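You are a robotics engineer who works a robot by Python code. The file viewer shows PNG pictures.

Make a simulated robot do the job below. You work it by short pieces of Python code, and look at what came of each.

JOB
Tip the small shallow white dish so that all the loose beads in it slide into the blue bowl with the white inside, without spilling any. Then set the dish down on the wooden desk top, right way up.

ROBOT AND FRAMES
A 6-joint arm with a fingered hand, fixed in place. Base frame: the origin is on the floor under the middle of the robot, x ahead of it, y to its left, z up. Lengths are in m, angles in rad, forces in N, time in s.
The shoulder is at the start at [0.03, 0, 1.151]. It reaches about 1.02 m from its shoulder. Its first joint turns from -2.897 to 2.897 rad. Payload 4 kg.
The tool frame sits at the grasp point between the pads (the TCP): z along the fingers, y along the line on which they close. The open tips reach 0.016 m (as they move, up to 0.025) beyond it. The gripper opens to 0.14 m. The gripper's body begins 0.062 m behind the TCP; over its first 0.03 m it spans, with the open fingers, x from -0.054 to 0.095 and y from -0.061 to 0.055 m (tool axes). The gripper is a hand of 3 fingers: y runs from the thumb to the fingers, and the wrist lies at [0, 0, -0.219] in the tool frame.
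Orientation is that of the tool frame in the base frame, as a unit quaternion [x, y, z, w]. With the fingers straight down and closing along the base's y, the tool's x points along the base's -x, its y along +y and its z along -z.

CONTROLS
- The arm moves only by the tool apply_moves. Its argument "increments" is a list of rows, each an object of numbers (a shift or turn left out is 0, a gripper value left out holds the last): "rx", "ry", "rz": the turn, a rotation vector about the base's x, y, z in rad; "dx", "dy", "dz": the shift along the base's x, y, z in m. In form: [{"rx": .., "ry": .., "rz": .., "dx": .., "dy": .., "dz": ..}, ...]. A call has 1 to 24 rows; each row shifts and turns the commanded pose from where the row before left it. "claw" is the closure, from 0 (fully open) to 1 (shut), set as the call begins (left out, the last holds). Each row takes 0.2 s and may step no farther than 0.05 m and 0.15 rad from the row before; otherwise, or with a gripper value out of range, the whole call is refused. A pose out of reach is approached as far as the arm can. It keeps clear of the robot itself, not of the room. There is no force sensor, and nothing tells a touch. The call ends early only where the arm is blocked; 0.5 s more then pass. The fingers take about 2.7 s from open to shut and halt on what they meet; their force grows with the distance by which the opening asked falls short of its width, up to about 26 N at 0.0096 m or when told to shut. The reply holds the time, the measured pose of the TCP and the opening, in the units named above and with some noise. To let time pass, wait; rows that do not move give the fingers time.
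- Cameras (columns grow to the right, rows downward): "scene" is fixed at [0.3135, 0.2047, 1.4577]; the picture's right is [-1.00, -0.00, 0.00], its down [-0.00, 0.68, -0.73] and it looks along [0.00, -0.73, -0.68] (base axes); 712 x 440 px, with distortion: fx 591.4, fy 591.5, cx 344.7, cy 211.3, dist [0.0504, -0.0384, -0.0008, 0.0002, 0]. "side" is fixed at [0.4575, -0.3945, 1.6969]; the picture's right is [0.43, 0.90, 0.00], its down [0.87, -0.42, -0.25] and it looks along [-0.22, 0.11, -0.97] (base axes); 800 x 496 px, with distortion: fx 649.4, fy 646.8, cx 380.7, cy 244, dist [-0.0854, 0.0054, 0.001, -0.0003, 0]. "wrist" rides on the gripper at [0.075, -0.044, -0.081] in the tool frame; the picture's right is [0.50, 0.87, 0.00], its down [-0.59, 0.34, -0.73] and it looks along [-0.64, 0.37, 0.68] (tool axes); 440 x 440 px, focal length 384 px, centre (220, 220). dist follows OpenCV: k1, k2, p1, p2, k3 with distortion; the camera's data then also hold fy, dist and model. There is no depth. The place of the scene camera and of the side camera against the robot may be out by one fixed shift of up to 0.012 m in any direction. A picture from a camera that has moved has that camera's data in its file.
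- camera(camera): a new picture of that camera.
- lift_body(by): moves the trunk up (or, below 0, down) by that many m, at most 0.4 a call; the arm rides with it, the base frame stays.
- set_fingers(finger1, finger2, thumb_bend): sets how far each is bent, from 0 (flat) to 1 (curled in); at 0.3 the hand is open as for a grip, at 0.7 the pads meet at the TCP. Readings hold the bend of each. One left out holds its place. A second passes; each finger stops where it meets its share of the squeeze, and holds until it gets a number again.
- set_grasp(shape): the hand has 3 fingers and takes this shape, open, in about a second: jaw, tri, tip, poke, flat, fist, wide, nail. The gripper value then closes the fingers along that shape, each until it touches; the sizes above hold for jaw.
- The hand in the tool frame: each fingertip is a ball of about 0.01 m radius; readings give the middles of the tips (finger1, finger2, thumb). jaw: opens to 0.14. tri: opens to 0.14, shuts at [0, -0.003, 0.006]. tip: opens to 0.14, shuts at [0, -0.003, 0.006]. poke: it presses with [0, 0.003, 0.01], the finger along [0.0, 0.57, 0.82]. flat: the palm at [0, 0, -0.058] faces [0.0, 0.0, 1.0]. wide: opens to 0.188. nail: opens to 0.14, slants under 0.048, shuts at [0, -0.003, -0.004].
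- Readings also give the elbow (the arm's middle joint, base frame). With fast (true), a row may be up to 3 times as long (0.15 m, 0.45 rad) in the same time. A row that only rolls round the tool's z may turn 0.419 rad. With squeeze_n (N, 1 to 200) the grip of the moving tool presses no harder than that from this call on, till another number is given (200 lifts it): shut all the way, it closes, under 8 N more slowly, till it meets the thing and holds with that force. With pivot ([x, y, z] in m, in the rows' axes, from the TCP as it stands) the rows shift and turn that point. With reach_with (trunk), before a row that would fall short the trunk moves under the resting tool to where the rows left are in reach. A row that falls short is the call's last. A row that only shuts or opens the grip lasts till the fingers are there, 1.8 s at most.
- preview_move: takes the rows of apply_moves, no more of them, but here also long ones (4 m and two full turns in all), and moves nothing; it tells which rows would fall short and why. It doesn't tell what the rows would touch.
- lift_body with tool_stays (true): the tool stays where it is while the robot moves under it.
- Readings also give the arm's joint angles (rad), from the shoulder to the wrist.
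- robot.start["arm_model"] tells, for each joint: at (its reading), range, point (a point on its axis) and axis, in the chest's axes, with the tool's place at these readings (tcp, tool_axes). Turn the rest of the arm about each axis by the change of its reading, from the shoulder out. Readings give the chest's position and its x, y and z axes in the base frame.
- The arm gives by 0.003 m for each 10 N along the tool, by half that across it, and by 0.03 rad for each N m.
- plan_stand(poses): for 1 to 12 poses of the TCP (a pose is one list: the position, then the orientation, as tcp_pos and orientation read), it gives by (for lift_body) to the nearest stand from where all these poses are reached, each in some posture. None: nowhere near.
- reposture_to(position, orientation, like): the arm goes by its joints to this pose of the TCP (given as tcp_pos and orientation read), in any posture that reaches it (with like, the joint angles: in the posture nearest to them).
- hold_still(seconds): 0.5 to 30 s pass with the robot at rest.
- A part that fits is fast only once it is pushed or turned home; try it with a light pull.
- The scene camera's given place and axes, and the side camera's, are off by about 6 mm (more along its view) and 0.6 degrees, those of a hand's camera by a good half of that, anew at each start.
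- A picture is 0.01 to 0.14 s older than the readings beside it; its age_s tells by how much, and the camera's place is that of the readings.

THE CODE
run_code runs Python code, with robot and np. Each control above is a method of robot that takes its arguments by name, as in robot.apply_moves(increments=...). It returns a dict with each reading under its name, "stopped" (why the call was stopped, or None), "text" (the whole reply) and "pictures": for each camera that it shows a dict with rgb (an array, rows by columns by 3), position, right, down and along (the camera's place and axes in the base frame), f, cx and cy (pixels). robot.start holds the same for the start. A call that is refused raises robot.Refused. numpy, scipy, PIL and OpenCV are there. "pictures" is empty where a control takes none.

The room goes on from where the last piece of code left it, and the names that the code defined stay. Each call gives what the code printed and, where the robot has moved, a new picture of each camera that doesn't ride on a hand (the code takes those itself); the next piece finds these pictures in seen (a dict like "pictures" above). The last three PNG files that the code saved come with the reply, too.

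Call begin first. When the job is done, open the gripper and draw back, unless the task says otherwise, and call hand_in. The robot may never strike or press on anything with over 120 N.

Request:
begin()

```text
The code runs in /workdir/runs/start0.
time: 0.0
tcp_pos: [0.0988, -0.4524, 1.1325]
orientation: [0.001, 1.0, 0.0, 0.001]
width: 0.1403
shape: jaw
bend: [0.3, 0.3, 0.3]
fingertips: [[0.069, 0.0398, 0.0059], [-0.0689, 0.0402, 0.0058], [-0.0003, -0.0807, 0.0056]]
joint angles: [1.421, 0.164, 0.0, 2.059, 0.0, 1.571, -2.991]
elbow: [0.0365, -0.0625, 1.5093]
trunk travel left (down, up): [-0.15, 0.44]
chest position: [-0.0005, -0.0003, 1.1503]
chest axes: [[1.0, 0.0002, -0.0001], [-0.0002, 1.0, 0.0001], [0.0001, -0.0001, 1.0]]
at 0 s; pictures: scene, side
```

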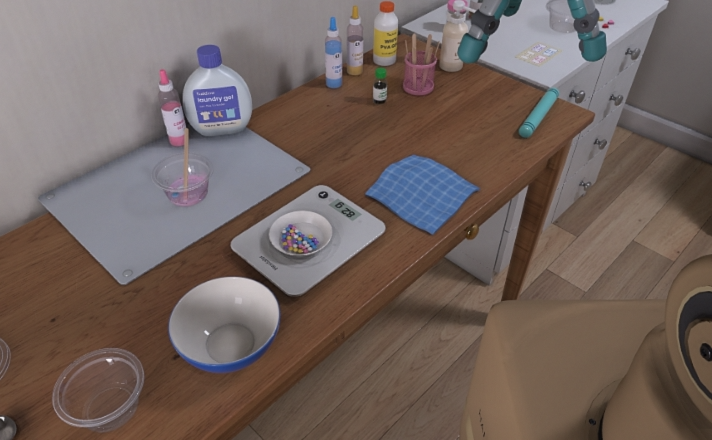

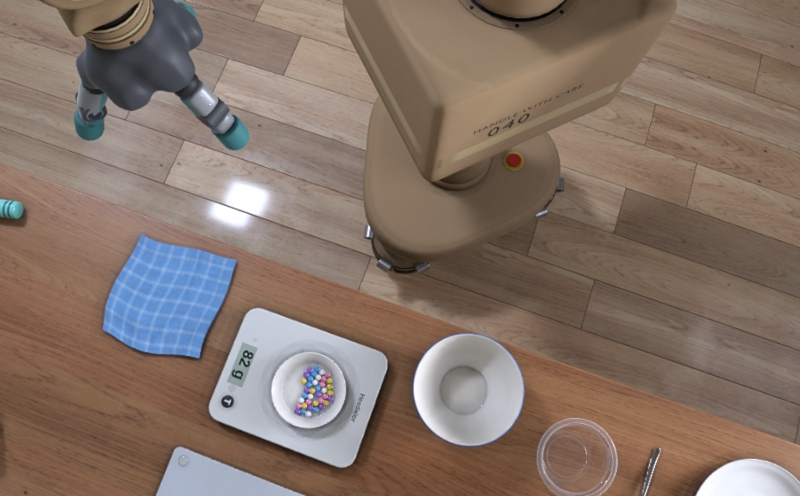

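```python
import numpy as np, cv2
from PIL import Image
print({k:v for k,v in robot.start.items() if k not in('pictures','text')})
for k,p in robot.start['pictures'].items():
    print(k,{a:b for a,b in p.items() if a!='rgb'})
def crop(p,box,s,name):
    im=Image.fromarray(p['rgb']).crop(box); im=im.resize((int(im.width*s),int(im.height*s)),Image.BICUBIC); im.save(name)
P0=robot.start['pictures']
crop(P0['scene'],(150,160,410,390),4,'a.png')
crop(P0['side'],(190,290,550,480),3,'b.png')
w=robot.camera(camera='wrist')
print(w['text']); print({a:b for a,b in w['pictures']['wrist'].items() if a!='rgb'})
crop(w['pictures']['wrist'],(0,0,440,440),2,'c.png')
```

```text
{'stopped': None, 'time': 0.0, 'tcp_pos': [0.0988, -0.4524, 1.1325], 'orientation': [0.001, 1.0, 0.0, 0.001], 'width': 0.1403, 'shape': 'jaw', 'bend': [0.3, 0.3, 0.3], 'fingertips': [[0.069, 0.0398, 0.0059], [-0.0689, 0.0402, 0.0058], [-0.0003, -0.0807, 0.0056]], 'joint angles': [1.421, 0.164, 0.0, 2.059, 0.0, 1.571, -2.991], 'elbow': [0.0365, -0.0625, 1.5093], 'trunk travel left (down, up)': [-0.15, 0.44], 'chest position': [-0.0005, -0.0003, 1.1503], 'chest axes': [[1.0, 0.0002, -0.0001], [-0.0002, 1.0, 0.0001], [0.0001, -0.0001, 1.0]], 'arm_model': {'at': [1.42035, 0.16458, 0.0, 2.05896, 0.0, 1.57097, -2.99115], 'range': [[-2.86234, 2.86234], [-0.90757, 1.46608], [0.0, 0.0], [0.48869, 2.9147], [-2.86234, 2.86234], [-2.00713, 2.00713], [-3.00197, 3.00197]], 'point': [[0.0299, 0.0001, -0.1654], [0.0299, 0.0001, 0.0002], [0.0326, -0.0176, 0.108], [0.0389, -0.0589, 0.3593], [0.0834, -0.3523, 0.2018], [0.0984, -0.4511, 0.2018], [0.0984, -0.4511, 0.1368]], 'axis': [[0.0001, -0.0001, -1.0], [0.0, 0.0, 0.0], [0.0, 0.0, 0.0], [0.0, 0.0, 0.0], [0.15, -0.9887, 0.0001], [0.9887, 0.15, 0.0], [0.0, 0.0, -1.0]], 'slides':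 [False, False, False, False, False, False, False], 'tcp': [0.0984, -0.4511, -0.0173], 'tool_axes': [[-1.0, 0.0, 0.0], [0.0, 1.0, 0.0], [0.0, 0.0, -1.0]]}}
scene {'position': array([0.3135, 0.2047, 1.4577]), 'right': array([-1.e+00, -9.e-04,  0.e+00]), 'down': array([-6.000e-04,  6.822e-01, -7.312e-01]), 'along': array([ 6.000e-04, -7.312e-01, -6.822e-01]), 'f': 591.4, 'cx': 344.7, 'cy': 211.3, 'fy': 591.5, 'dist': array([ 0.0504, -0.0384, -0.0008,  0.0002,  0.    ]), 'model': 'radial', 'age_s': 0.031}
wrist {'position': array([ 0.0242, -0.4941,  1.2134]), 'right': array([-0.5007,  0.8656, -0.    ]), 'down': array([0.5879, 0.3401, 0.734 ]), 'along': array([ 0.6353,  0.3675, -0.6792]), 'f': 384.3, 'cx': 220.0, 'cy': 220.0, 'age_s': 0.037}
side {'position': array([ 0.4575, -0.3945,  1.6969]), 'right': array([0.432 , 0.9019, 0.    ]), 'down': array([ 0.874 , -0.4187, -0.2467]), 'along': array([-0.2225,  0.1066, -0.9691]), 'f': 649.4, 'cx': 380.7, 'cy': 244.0, 'fy': 646.8, 'dist': array([-0.0854,  0.0054,  0.001 , -0.0003,  0.    ]), 'model': 'radial', 'age_s': 0.031}
taken
{'position': array([ 0.0242, -0.4941,  1.2134]), 'right': array([-0.5007,  0.8656, -0.    ]), 'down': array([0.5879, 0.3401, 0.734 ]), 'along': array([ 0.6353,  0.3675, -0.6792]), 'f': 384.3, 'cx': 220.0, 'cy': 220.0, 'age_s': 0.037}
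at 0 s; pictures: a.png, b.png, c.png
```

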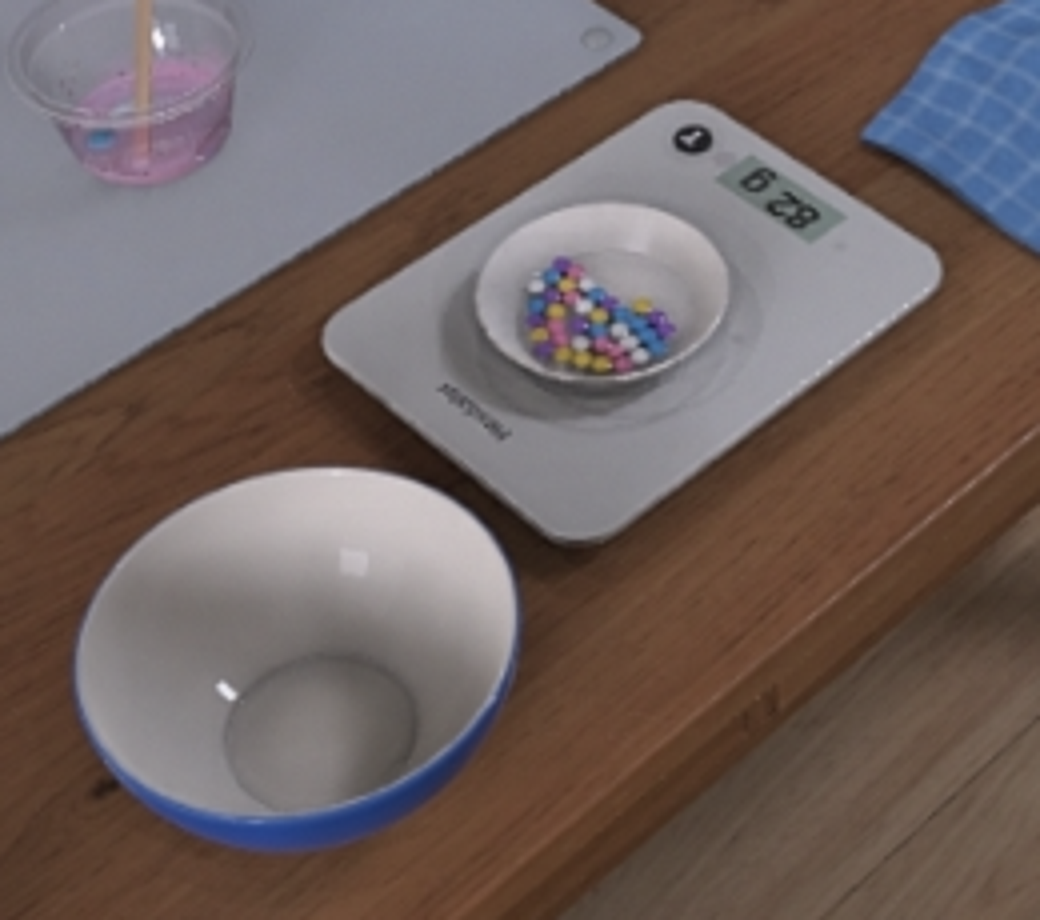

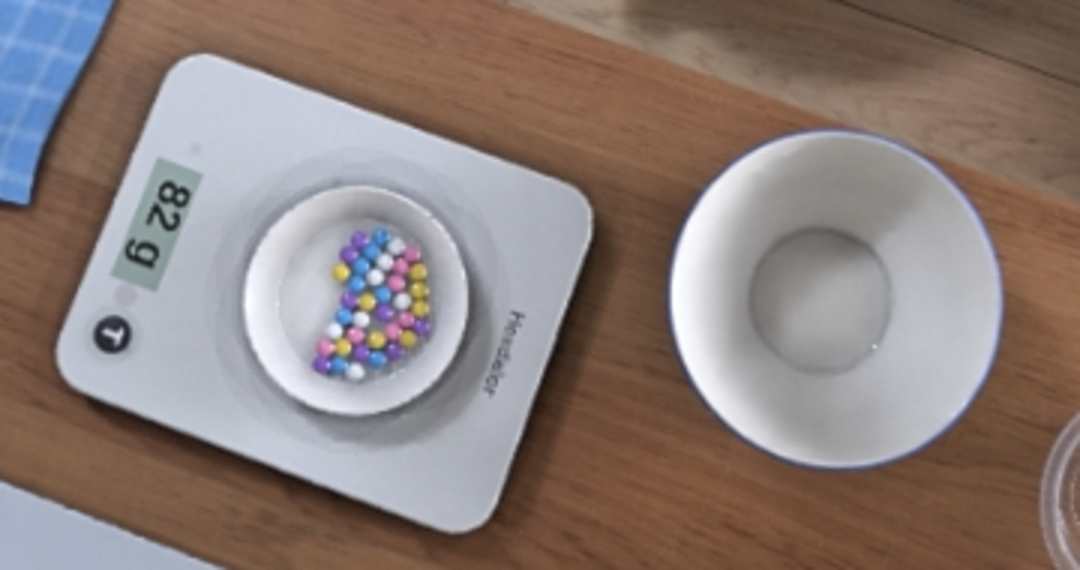

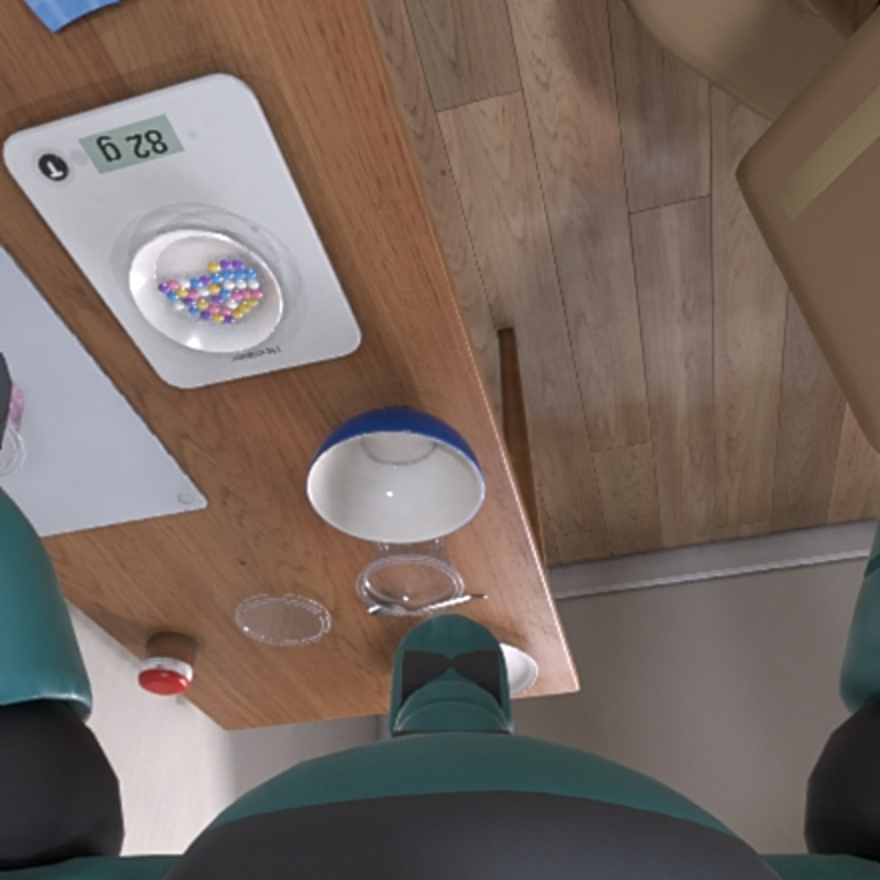

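```python
from scipy.optimize import least_squares
from scipy.spatial.transform import Rotation as Rot
def Kd(p):
    return np.array([[p['f'],0,p['cx']],[0,p.get('fy',p['f']),p['cy']],[0,0,1.]]), np.array(p.get('dist',np.zeros(5)),float)
def Rm(p): return np.array([p['right'],p['down'],p['along']],float)
def proj(p,X):
    X=np.atleast_2d(np.array(X,float)); K,d=Kd(p)
    Xc=(X-p['position'])@Rm(p).T
    return cv2.projectPoints(Xc,np.zeros(3),np.zeros(3),K,d)[0].reshape(-1,2)
def ray(p,uv):
    K,d=Kd(p); n=cv2.undistortPoints(np.array(uv,float).reshape(-1,1,2),K,d).reshape(-1,2)
    v=np.c_[n,np.ones(len(n))]@Rm(p); return v/np.linalg.norm(v,axis=1)[:,None]
def onz(p,uv,z):
    v=ray(p,uv); return p['position']+v*((z-p['position'][2])/v[:,2])[:,None]
def tri(obs):
    A=np.zeros((3,3));b=np.zeros(3)
    for p,uv in obs:
        v=ray(p,uv)[0];M=np.eye(3)-np.outer(v,v);A+=M;b+=M@p['position']
    X=np.linalg.solve(A,b)
    return X.round(4),[ (proj(p,X)[0]-uv).round(1) for p,uv in obs]
W0=w['pictures']['wrist']; S0=P0['scene']; D0=P0['side']
sc=lambda x,y:np.array([150+x/4-.5,160+y/4-.5]); sd=lambda x,y:np.array([190+x/3-.5,290+y/3-.5]); wr=lambda x,y:np.array([x/2-.5,y/2-.5])
print('T',tri([(S0,sc(692,139)),(D0,sd(112,334)),(W0,wr(53,166))]))
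print('T s/d',tri([(S0,sc(692,139)),(D0,sd(112,334))]))
print('yellow',tri([(S0,sc(643,305)),(D0,sd(341,272)),(W0,wr(214,267))]))
print('purple',tri([(S0,sc(563,265)),(D0,sd(322,364)),(W0,wr(164,287))]))
print('mat rivet',tri([(S0,np.array([127,273])),(W0,wr(185,498))]))
print('mat rivet2',tri([(S0,sc(597,39)),(D0,np.array([183,460]))]))
def fitcirc(obs,x0):
    def f(x):
        r=[]
        for p,uv in obs:
            X=onz(p,uv,x[2]); r+=list(np.hypot(X[:,0]-x[0],X[:,1]-x[1])-x[3])
        return np.array(r)
    s=least_squares(f,x0); return s.x.round(4),np.abs(s.fun).max().round(4)
dish=[(S0,[sc(*a) for a in [(476,298),(605,202),(730,282),(600,381),(510,235),(700,230),(510,355),(690,348)]]),(D0,[sd(*a) for a in [(244,298),(355,185),(468,298),(357,415)]]),(W0,[wr(*a) for a in [(129,275),(190,229),(283,305),(222,352)]])]
bowl=[(S0,[sc(*a) for a in [(76,665),(330,466),(521,620),(270,820),(160,520),(470,510)]]),(D0,[sd(*a) for a in [(669,295),(835,128),(1003,300),(838,469)]]),(W0,[wr(*a) for a in [(306,485),(395,431),(486,487),(397,543)]])]
print('dish',fitcirc(dish,[.35,-.45,.8,.045]),fitcirc(dish[:2],[.35,-.45,.8,.045]))
print('bowl',fitcirc(bowl,[.45,-.25,.8,.07]),fitcirc(bowl[:2],[.45,-.25,.8,.07]))
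```

```text
T (array([ 0.354 , -0.5877,  0.7578]), [array([-0.1,  0.9]), array([-0.5, -0.8]), array([-1.2,  0.8])])
T s/d (array([ 0.3547, -0.5871,  0.7602]), [array([-0.5,  0.1]), array([-0.4, -0.5])])
yellow (array([ 0.3724, -0.477 ,  0.7638]), [array([-1. ,  1.3]), array([-1.1, -2.1]), array([-1.5,  0.8])])
purple (array([ 0.4074, -0.5024,  0.7622]), [array([-1.2,  1.1]), array([-0.9, -2.1]), array([-1.4,  0.6])])
mat rivet (array([ 0.658 , -0.4158,  0.7451]), [array([ 0., -0.]), array([ 0., -0.])])
mat rivet2 (array([ 0.4029, -0.68  ,  0.7423]), [array([-0.3,  0.1]), array([-0.2, -0.3])])
dish (array([ 0.3871, -0.475 ,  0.7777,  0.0516]), np.float64(0.0043)) (array([ 0.3879, -0.4749,  0.7788,  0.0514]), np.float64(0.0038))
bowl (array([ 0.4779, -0.2788,  0.8091,  0.0744]), np.float64(0.0068)) (array([ 0.4789, -0.2791,  0.8109,  0.0741]), np.float64(0.0059))
at 0 s; pictures: none, as the robot has not moved
```

```python
R0=Rot.from_quat([0,1,0,0])
def Rdown(psi,gap=90):
    # tool direction at angle gap (deg, in tool xy) points along base azimuth psi
    g=R0.apply([np.cos(np.radians(gap)),np.sin(np.radians(gap)),0]); a0=np.degrees(np.arctan2(g[1],g[0]))
    return Rot.from_euler('z',psi-a0,degrees=True)*R0
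def Rtilt(psi,t,gap=90):
    d=np.array([np.cos(np.radians(psi)),np.sin(np.radians(psi)),0]); a=np.cross([0,0,1],d)
    return Rot.from_rotvec(a*np.radians(t))*Rdown(psi,gap)
cmd={'p':np.array([0.0988,-0.4524,1.1325]),'R':Rot.from_quat([0.001,1,0,0.001])}
def row(dp,rv): return dict(dx=float(dp[0]),dy=float(dp[1]),dz=float(dp[2]),rx=float(rv[0]),ry=float(rv[1]),rz=float(rv[2]))
def prev(poses):
    p,R=cmd['p'],cmd['R'];rows=[]
    for q,Q in poses:
        rows.append(row(np.array(q)-p,(Q*R.inv()).as_rotvec()));p,R=np.array(q),Q
    return robot.preview_move(increments=rows)
print('desk edge',onz(D0,[[20,177],[350,290],[790,437]],0.744).round(3))
for gap in (90,210):
  for psi in (30,60,90,120,150,180,210):
    d=np.array([np.cos(np.radians(psi)),np.sin(np.radians(psi)),0])
    b=np.array([.478,-.279,0])
    r=prev([([.387,-.475,.95],Rdown(psi,gap)),([.387,-.475,.785],Rdown(psi,gap)),([.387,-.475,.87],Rdown(psi,gap)),(b-d*.06+[0,0,.87],Rdown(psi,gap)),(b-d*.05+[0,0,.87],Rtilt(psi,45,gap)),(b-d*.02+[0,0,.87],Rtilt(psi,90,gap))])
    print(gap,psi,r['text'].replace('\n',' | ')[:400])
```

```text
desk edge [[-0.111 -0.762  0.744]
 [ 0.283 -0.362  0.744]
 [ 0.762  0.125  0.744]]
90 30 would fall short: row 6 (row 6: joint 5 at its end (1 is at the shoulder); short by 0.031 m and 0.768 rad; no clear posture reaches the last pose from here; it does with the tool turned by [0.192, -0.314, 0.367] rad about the base axes; with reach_with the robot looks for a place from which the rows are in reach) | fingertips at the last pose, as now bent (base frame): [[0.421, -0.231, 0.831], [0.
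90 60 every row is in reach | fingertips at the last pose, as now bent (base frame): [[0.405, -0.266, 0.831], [0.524, -0.335, 0.83], [0.465, -0.3, 0.951]]
90 90 would fall short: row 6 (row 6: joint 3 at its end (1 is at the shoulder); short by 0.03 m and 0.785 rad; no clear posture reaches the last pose from here; it does with the tool turned by [0.0, 0.0, -0.524] rad about the base axes; with reach_with the robot looks for a place from which the rows are in reach) | fingertips at the last pose, as now bent (base frame): [[0.409, -0.304, 0.831], [0.547, 
90 120 would fall short: row 5, 6 (row 5: joint 3 at its end (1 is at the shoulder); short by 0.003 m and 0.157 rad; no clear posture reaches the last pose from here; with reach_with the robot looks for a place from which the rows are in reach) | fingertips at the last pose, as now bent (base frame): [[0.431, -0.335, 0.831], [0.55, -0.266, 0.83], [0.491, -0.3, 0.951]]
90 150 would fall short: row 1, 2, 3, 4, 5, 6 (row 1: joint 6 at its end (1 is at the shoulder); short by 0.316 m and 0.995 rad; no clear posture reaches the last pose from here; with reach_with the robot looks for a place from which the rows are in reach) | fingertips at the last pose, as now bent (base frame): [[0.465, -0.351, 0.831], [0.535, -0.231, 0.83], [0.5, -0.291, 0.951]]
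90 180 would fall short: row 1, 2, 3, 4, 5, 6 (row 1: joint 6 at its end (1 is at the shoulder); short by 0.33 m and 1.536 rad; no clear posture reaches the last pose from here; with reach_with the robot looks for a place from which the rows are in reach) | fingertips at the last pose, as now bent (base frame): [[0.503, -0.347, 0.831], [0.504, -0.209, 0.83], [0.504, -0.278, 0.951]]
90 210 would fall short: row 1, 2, 3, 4, 5, 6 (row 1: joint 6 at its end (1 is at the shoulder); short by 0.332 m and 2.059 rad; no clear posture reaches the last pose from here; it does with the tool turned by [-0.192, 0.314, 0.367] rad about the base axes; with reach_with the robot looks for a place from which the rows are in reach) | fingertips at the last pose, as now bent (base frame): [[0.535, -0.3
210 30 would fall short: row 1, 2, 3, 4, 5, 6 (row 1: joint 6 at its end (1 is at the shoulder); short by 0.316 m and 0.995 rad; no clear posture reaches the last pose from here; it does with the tool turned by [0.14, -0.227, 0.454] rad about the base axes; with reach_with the robot looks for a place from which the rows are in reach) | fingertips at the last pose, as now bent (base frame): [[0.455, -0.29
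210 60 would fall short: row 1, 2, 3, 4, 5, 6 (row 1: joint 6 at its end (1 is at the shoulder); short by 0.33 m and 1.536 rad; another posture of the arm reaches the last pose; with reach_with the robot looks for a place from which the rows are in reach) | fingertips at the last pose, as now bent (base frame): [[0.465, -0.3, 0.95], [0.405, -0.266, 0.831], [0.525, -0.335, 0.83]]
210 90 would fall short: row 1, 2, 3, 4, 5, 6 (row 1: joint 6 at its end (1 is at the shoulder); short by 0.332 m and 2.059 rad; no clear posture reaches the last pose from here; it does with the tool turned by [0.14, 0.0, -0.506] rad about the base axes; with reach_with the robot looks for a place from which the rows are in reach) | fingertips at the last pose, as now bent (base frame): [[0.478, -0.304,
210 120 would fall short: row 1, 2, 3, 4, 5, 6 (row 1: joint 6 at its end (1 is at the shoulder); short by 0.334 m and 2.583 rad; no clear posture reaches the last pose from here; with reach_with the robot looks for a place from which the rows are in reach) | fingertips at the last pose, as now bent (base frame): [[0.491, -0.3, 0.95], [0.431, -0.335, 0.831], [0.551, -0.266, 0.83]]
210 150 would fall short: row 5, 6 (row 5: joint 3 at its end (1 is at the shoulder); short by 0.003 m and 0.192 rad; no clear posture reaches the last pose from here; with reach_with the robot looks for a place from which the rows are in reach) | fingertips at the last pose, as now bent (base frame): [[0.5, -0.291, 0.95], [0.466, -0.351, 0.831], [0.535, -0.231, 0.83]]
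210 180 would fall short: row 5, 6 (row 5: joint 3 at its end (1 is at the shoulder); short by 0.004 m and 0.14 rad; no clear posture reaches the last pose from here; with reach_with the robot looks for a place from which the rows are in reach) | fingertips at the last pose, as now bent (base frame): [[0.503, -0.278, 0.95], [0.504, -0.347, 0.831], [0.504, -0.209, 0.83]]
210 210 would fall short: row 6 (row 6: joint 3 at its end (1 is at the shoulder); short by 0.028 m and 0.716 rad; no clear posture reaches the last pose from here; it does with the tool turned by [-0.14, 0.227, 0.454] rad about the base axes; with reach_with the robot looks for a place from which the rows are in reach) | fingertips at the last pose, as now bent (base frame): [[0.5, -0.265, 0.95], [0.535,
at 0 s; pictures: scene, side
```

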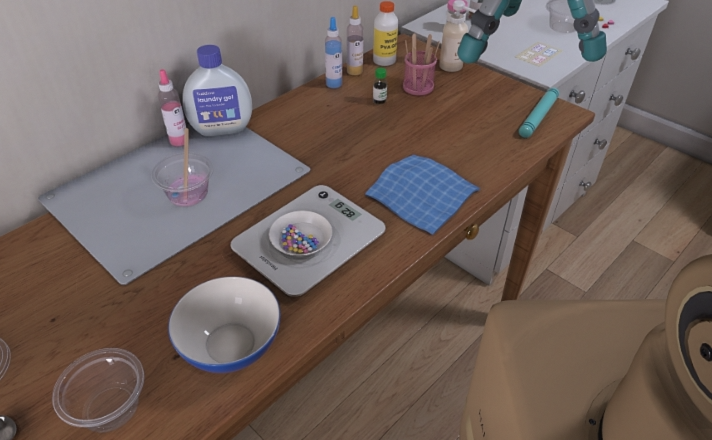

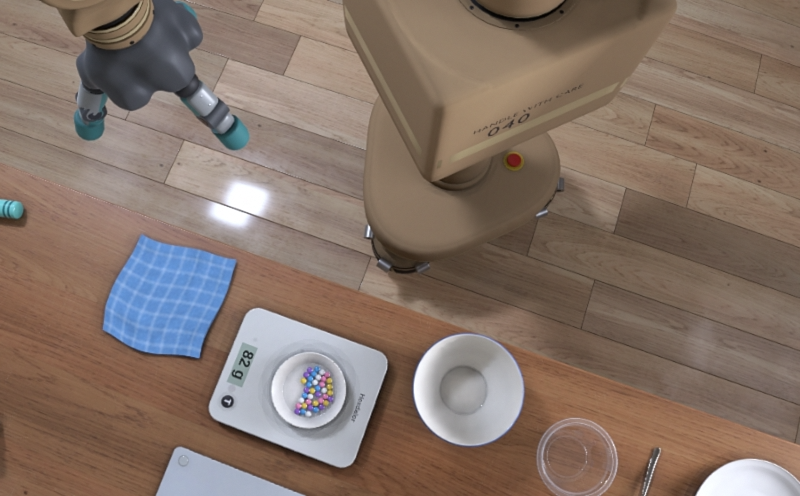

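```python
def show(r):
    print({k:r[k] for k in ('stopped','time','tcp_pos','orientation','width','bend','fingertips','joint angles') if k in r})
def go(p=None,R=None,step=0.025,rstep=0.1,ease=True,quiet=False,**kw):
    p=cmd['p'].copy() if p is None else np.array(p,float); R=cmd['R'] if R is None else R
    dp=p-cmd['p']; rv=(R*cmd['R'].inv()).as_rotvec()
    m=max(np.linalg.norm(dp)/step,np.linalg.norm(rv)/rstep)
    n=max(1,int(np.ceil(m*(1.5 if ease else 1))))
    s=np.linspace(0,1,n+1)
    if ease: s=3*s**2-2*s**3
    rows=[row(dp*d,rv*d) for d in np.diff(s)]
    for i in range(0,n,24):
        r=robot.apply_moves(increments=rows[i:i+24],**kw)
        if r['stopped']:
            print('STOP',r['text']); cmd['p']=np.array(r['tcp_pos']); cmd['R']=Rot.from_quat(r['orientation']); return r
    cmd['p']=p;cmd['R']=R
    if not quiet:
        show(r); print(' err',(np.array(r['tcp_pos'])-p).round(4),(Rot.from_quat(r['orientation'])*R.inv()).as_rotvec().round(4))
    return r
def wpic(name=None,s=2):
    p=robot.camera(camera='wrist')['pictures']['wrist']
    if name: crop(p,(0,0,440,440),s,name)
    return p
PSI=65
r=go([.33,-.475,.93],Rdown(PSI),step=.04); print(r['text'])
W1=wpic('a.png')
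```

```text
{'stopped': None, 'time': 2.9, 'tcp_pos': [0.33, -0.4729, 0.9304], 'orientation': [0.215, 0.977, 0.0, -0.003], 'width': 0.1403, 'bend': [0.3, 0.3, 0.3], 'fingertips': [[0.069, 0.0398, 0.0059], [-0.0689, 0.0402, 0.0058], [-0.0003, -0.0807, 0.0056]], 'joint angles': [1.005, 0.764, 0.0, 2.473, -0.002, 1.574, -2.143]}
 err [0.     0.0021 0.0004] [0.0013 0.0059 0.0031]
time: 2.9
tcp_pos: [0.33, -0.4729, 0.9304]
orientation: [0.215, 0.977, 0.0, -0.003]
width: 0.1403
shape: jaw
bend: [0.3, 0.3, 0.3]
fingertips: [[0.069, 0.0398, 0.0059], [-0.0689, 0.0402, 0.0058], [-0.0003, -0.0807, 0.0056]]
joint angles: [1.005, 0.764, 0.0, 2.473, -0.002, 1.574, -2.143]
elbow: [0.165, -0.2117, 1.4149]
joints allow a turn about the tool's z of: [5.061, -0.873]
trunk travel left (down, up): [-0.15, 0.44]
chest position: [-0.0003, -0.0004, 1.1503]
chest axes: [[1.0, 0.0, -0.0003], [0.0, 1.0, 0.0002], [0.0003, -0.0002, 1.0]]
at 3 s; pictures: scene, side, a.png
```

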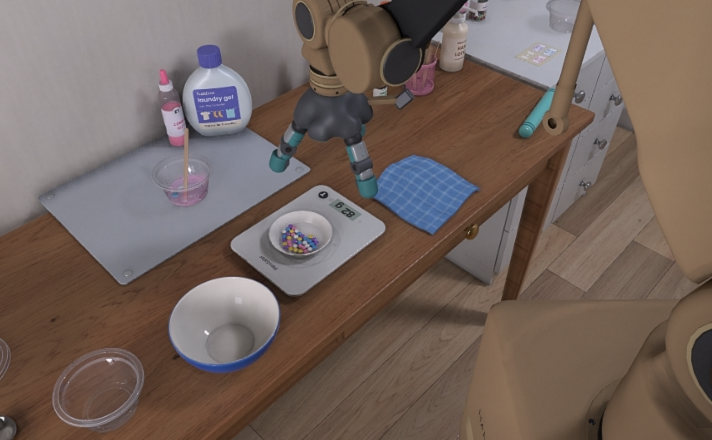

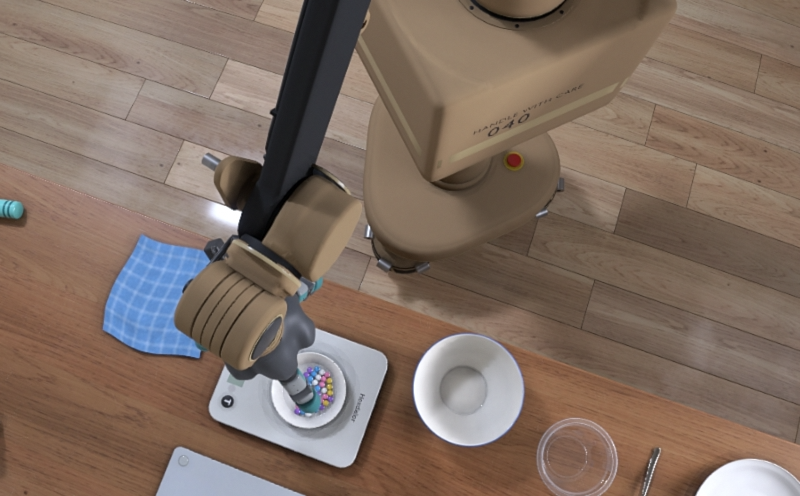

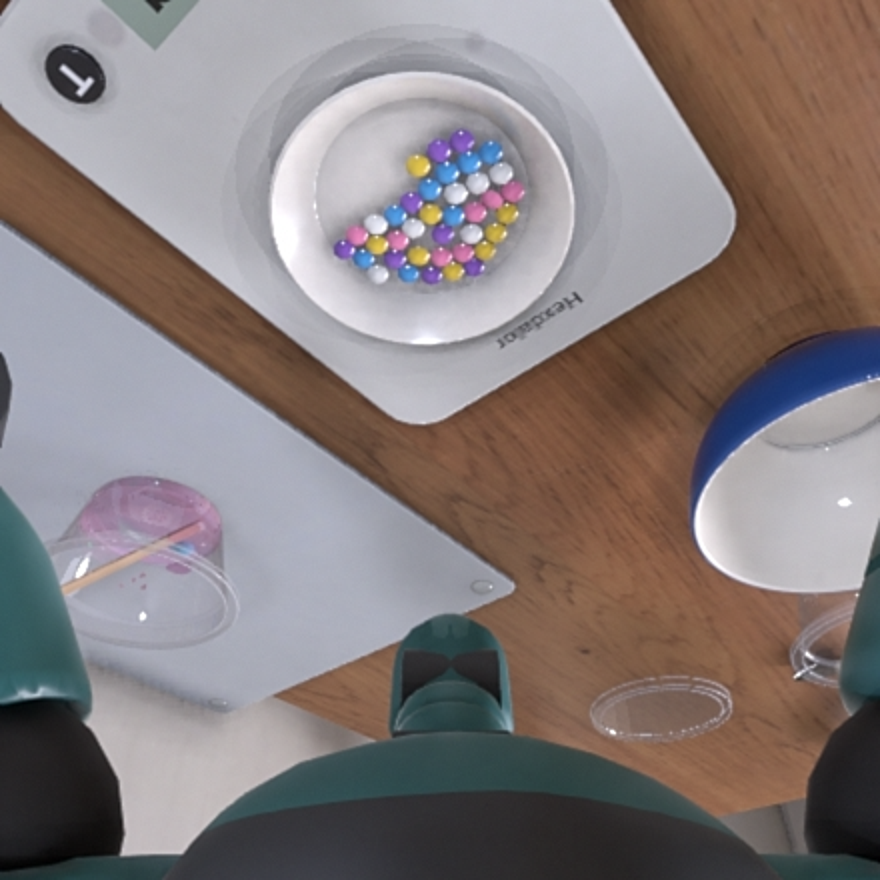

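```python
r=robot.set_grasp(shape='tri'); show(r)
for c in (0.1,0.2,0.3,0.4):
    r=robot.apply_moves(increments=[{'claw':c}]+[{}]*3); print(c,r['width'],r['bend'],r['fingertips'])
r=robot.apply_moves(increments=[{'claw':0.25}]+[{}]*3); print(r['width'],r['bend'],r['fingertips'])
ps=robot.camera(camera='scene')['pictures']['scene']
crop(ps,(250,60,430,220),5,'a.png')
go([.36,-.48,.85],step=.03); W2=wpic('b.png')
go([.36,-.48,.93],step=.03,quiet=True)
go([.43,-.29,.93],step=.04); W3=wpic('c.png')
```

```text
{'stopped': None, 'time': 3.8, 'tcp_pos': [0.3296, -0.473, 0.9307], 'orientation': [0.215, 0.977, 0.0, -0.002], 'width': 0.1403, 'bend': [0.3, 0.3, 0.3], 'fingertips': [[0.069, 0.0398, 0.0059], [-0.0689, 0.0402, 0.0058], [-0.0003, -0.0807, 0.0056]], 'joint angles': [1.005, 0.763, 0.0, 2.473, -0.002, 1.574, -2.145]}
Traceback (most recent call last):
  File "code5", line 3, in <module>
    r=robot.apply_moves(increments=[{'claw':c}]+[{}]*3); print(c,r['width'],r['bend'],r['fingertips'])
Refused: a row must be an object with the names that the interface gives
at 4 s; pictures: scene, side
```

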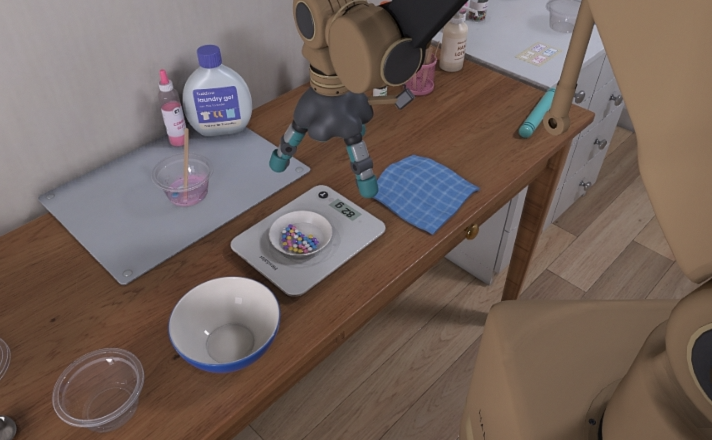

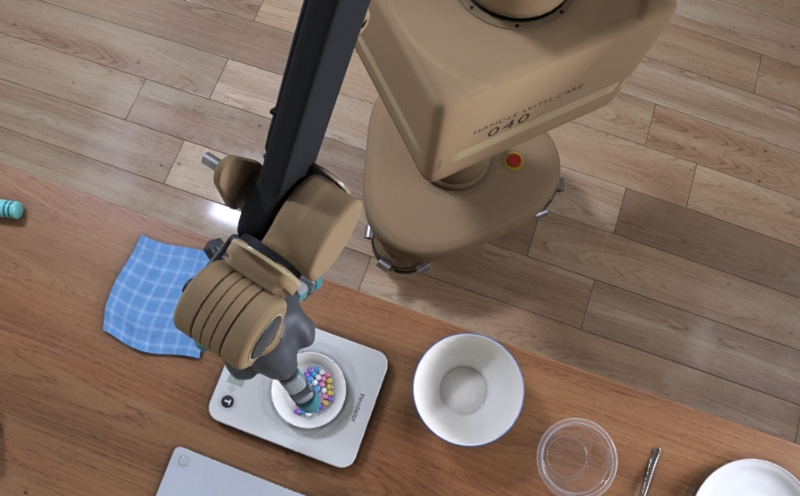

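```python
Z=lambda:row([0,0,0],[0,0,0])
def claw(c,n=4,**kw):
    try: return robot.apply_moves(increments=[Z() for _ in range(n)],claw=c,**kw)
    except Exception as e:
        print('arg form:',e); return robot.apply_moves(increments=[dict(Z(),claw=c) for _ in range(n)],**kw)
for c in (0.1,0.2,0.3,0.4,0.25):
    r=claw(c); print(c,r['width'],r['bend'],r['fingertips'])
ps=robot.camera(camera='scene')['pictures']['scene']
crop(ps,(250,60,430,220),5,'a.png')
go([.36,-.48,.85],step=.03); W2=wpic('b.png')
go([.36,-.48,.93],step=.03,quiet=True)
go([.43,-.29,.93],step=.04); W3=wpic('c.png')
```

```text
0.1 0.125 [0.35, 0.34, 0.35] [[0.0629, 0.0354, 0.0056], [-0.0637, 0.0355, 0.0064], [-0.0005, -0.0733, 0.0045]]
0.2 0.1115 [0.38, 0.38, 0.38] [[0.0572, 0.0326, 0.0051], [-0.0576, 0.0321, 0.005], [0.0004, -0.0661, 0.0057]]
0.3 0.0971 [0.42, 0.42, 0.42] [[0.0506, 0.0294, 0.0054], [-0.0515, 0.0285, 0.0046], [-0.0006, -0.0598, 0.0054]]
0.4 0.0835 [0.46, 0.47, 0.46] [[0.045, 0.0259, 0.0047], [-0.0449, 0.0259, 0.0048], [0.0, -0.0516, 0.0065]]
0.25 0.1045 [0.4, 0.4, 0.4] [[0.0535, 0.0305, 0.0049], [-0.0544, 0.0316, 0.0042], [0.0002, -0.0626, 0.0061]]
{'stopped': None, 'time': 12.4, 'tcp_pos': [0.3574, -0.4776, 0.8515], 'orientation': [0.215, 0.977, 0.0, -0.002], 'width': 0.1045, 'bend': [0.4, 0.4, 0.4], 'fingertips': [[0.0535, 0.0305, 0.0049], [-0.0544, 0.0316, 0.0042], [0.0002, -0.0626, 0.0061]], 'joint angles': [0.967, 0.976, 0.0, 2.58, -0.002, 1.574, -2.105]}
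 err [-0.0026  0.0024  0.0015] [0.0009 0.0039 0.0031]
{'stopped': None, 'time': 15.8, 'tcp_pos': [0.4292, -0.289, 0.9321], 'orientation': [0.215, 0.977, -0.001, -0.002], 'width': 0.1045, 'bend': [0.4, 0.4, 0.4], 'fingertips': [[0.0535, 0.0305, 0.0049], [-0.0544, 0.0316, 0.0042], [0.0002, -0.0626, 0.0061]], 'joint angles': [0.627, 0.654, 0.0, 2.604, -0.002, 1.574, -1.765]}
 err [-0.0008  0.001   0.0021] [-0.0011  0.0043  0.0031]
at 16 s; pictures: scene, side, a.png, b.png, c.png
```

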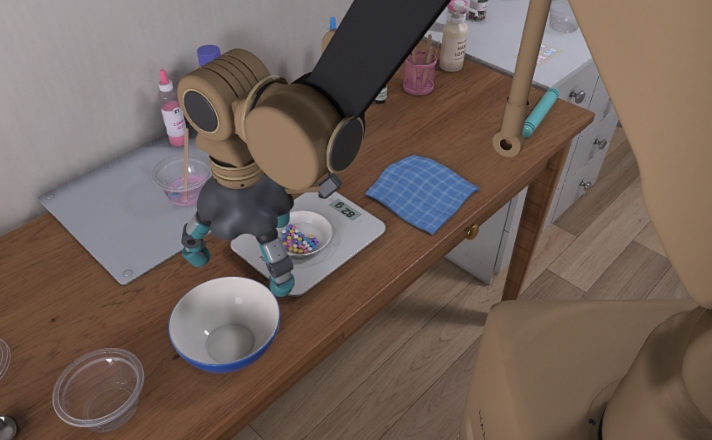

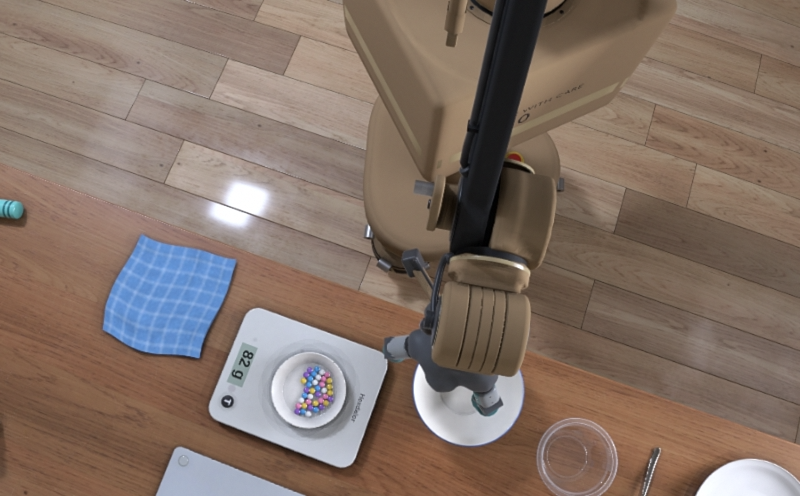

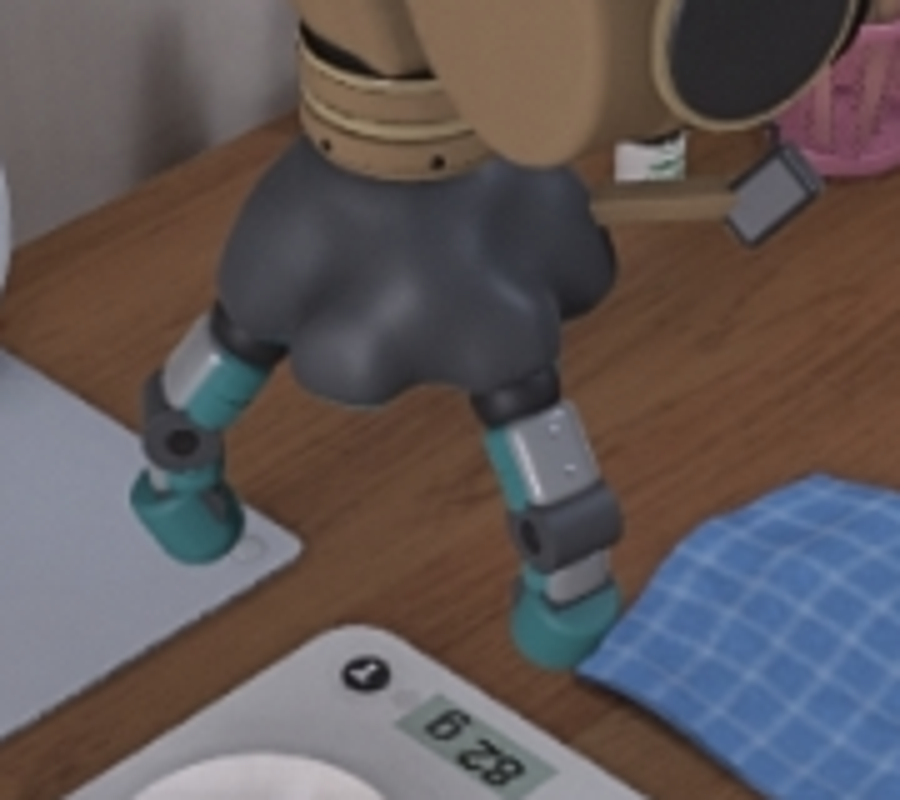

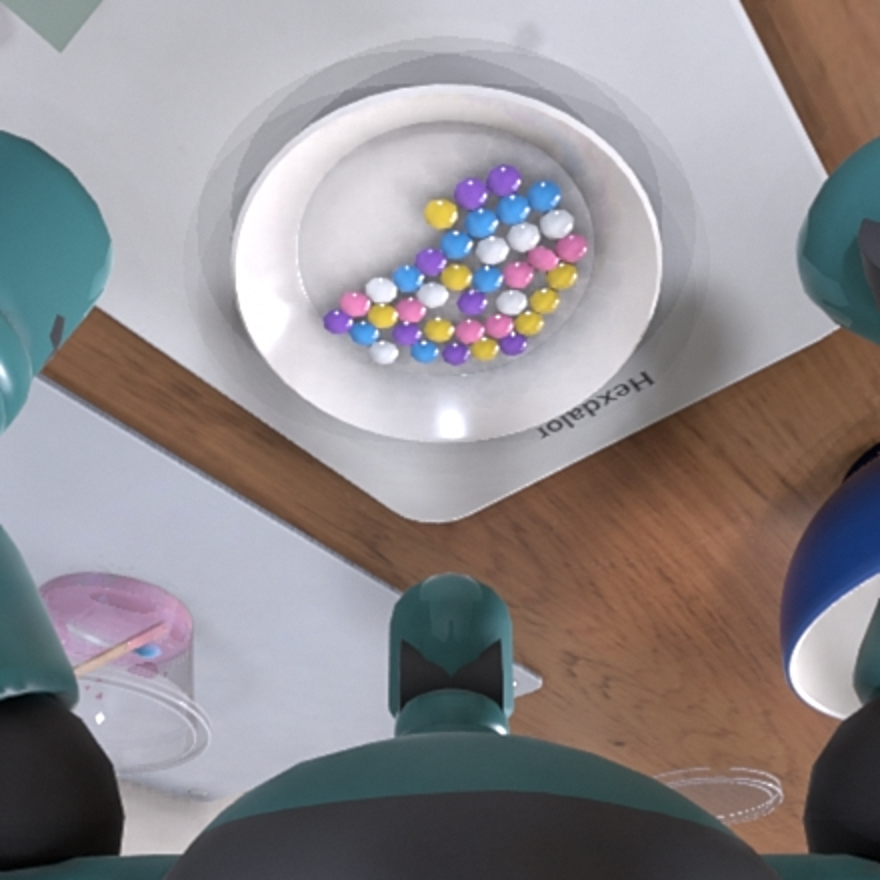

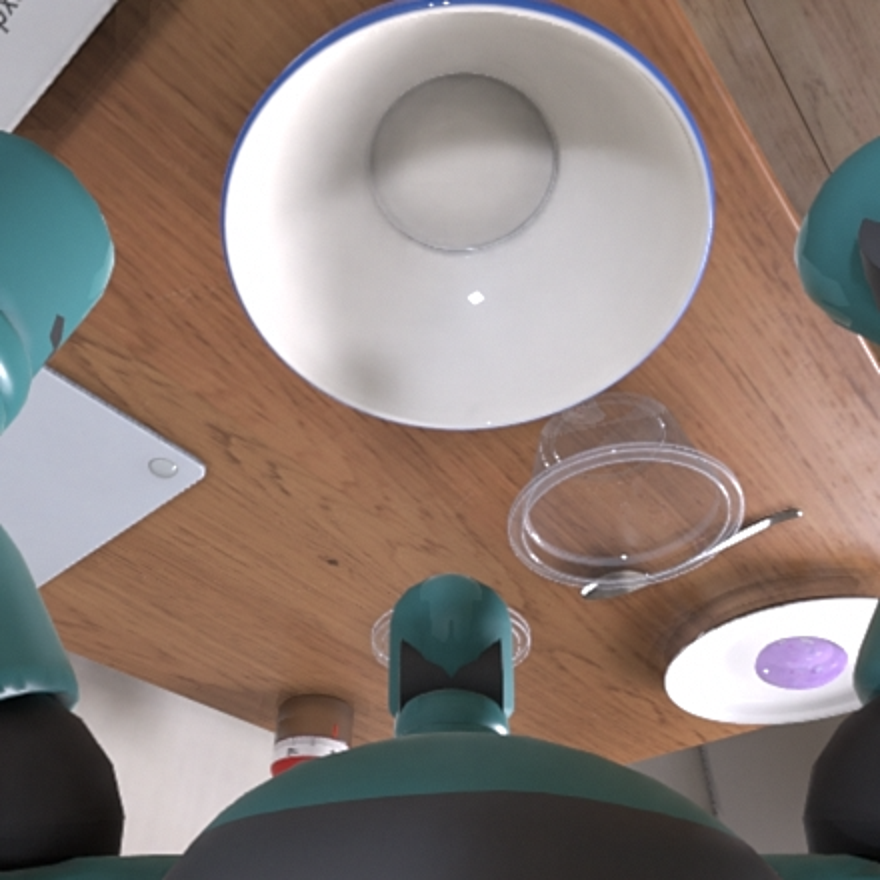

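```python
def wview():
    r=robot.hold_still(seconds=0.5); c=robot.camera(camera='wrist'); p=c['pictures']['wrist']; p['tcp']=np.array(r['tcp_pos']); p['q']=r['orientation']; p['tips']=r['fingertips']; return p
go([.387,-.475,.93],step=.04,quiet=True)
V=[]
for psi in (65,-15,-95,-175):
    go([.387,-.475,.85],Rdown(psi),step=.03,rstep=.14,quiet=True); V.append(wview())
for psi in (-60,65):
    go([.387,-.475,.85],Rdown(psi),step=.03,rstep=.14,quiet=True)
im=np.vstack([np.hstack([V[0]['rgb'],V[1]['rgb']]),np.hstack([V[2]['rgb'],V[3]['rgb']])])
Image.fromarray(im).resize((1320,1320),Image.BICUBIC).save('a.png')
for v in V: print(v['tcp'],v['q'],v['position'])
```

```text
[ 0.3896 -0.4744  0.8506] [0.215, 0.977, 0.0, -0.002] [ 0.303  -0.4808  0.93  ]
[ 0.3853 -0.4721  0.851 ] [0.791, 0.612, 0.0, -0.002] [ 0.3643 -0.3886  0.9318]
[ 0.3869 -0.4748  0.8504] [0.999, -0.041, 0.001, -0.001] [ 0.4658 -0.4355  0.9309]
[ 0.3871 -0.4729  0.8496] [0.739, -0.674, 0.0, 0.001] [ 0.4369 -0.5442  0.93  ]
at 41 s; pictures: scene, side, a.png
```

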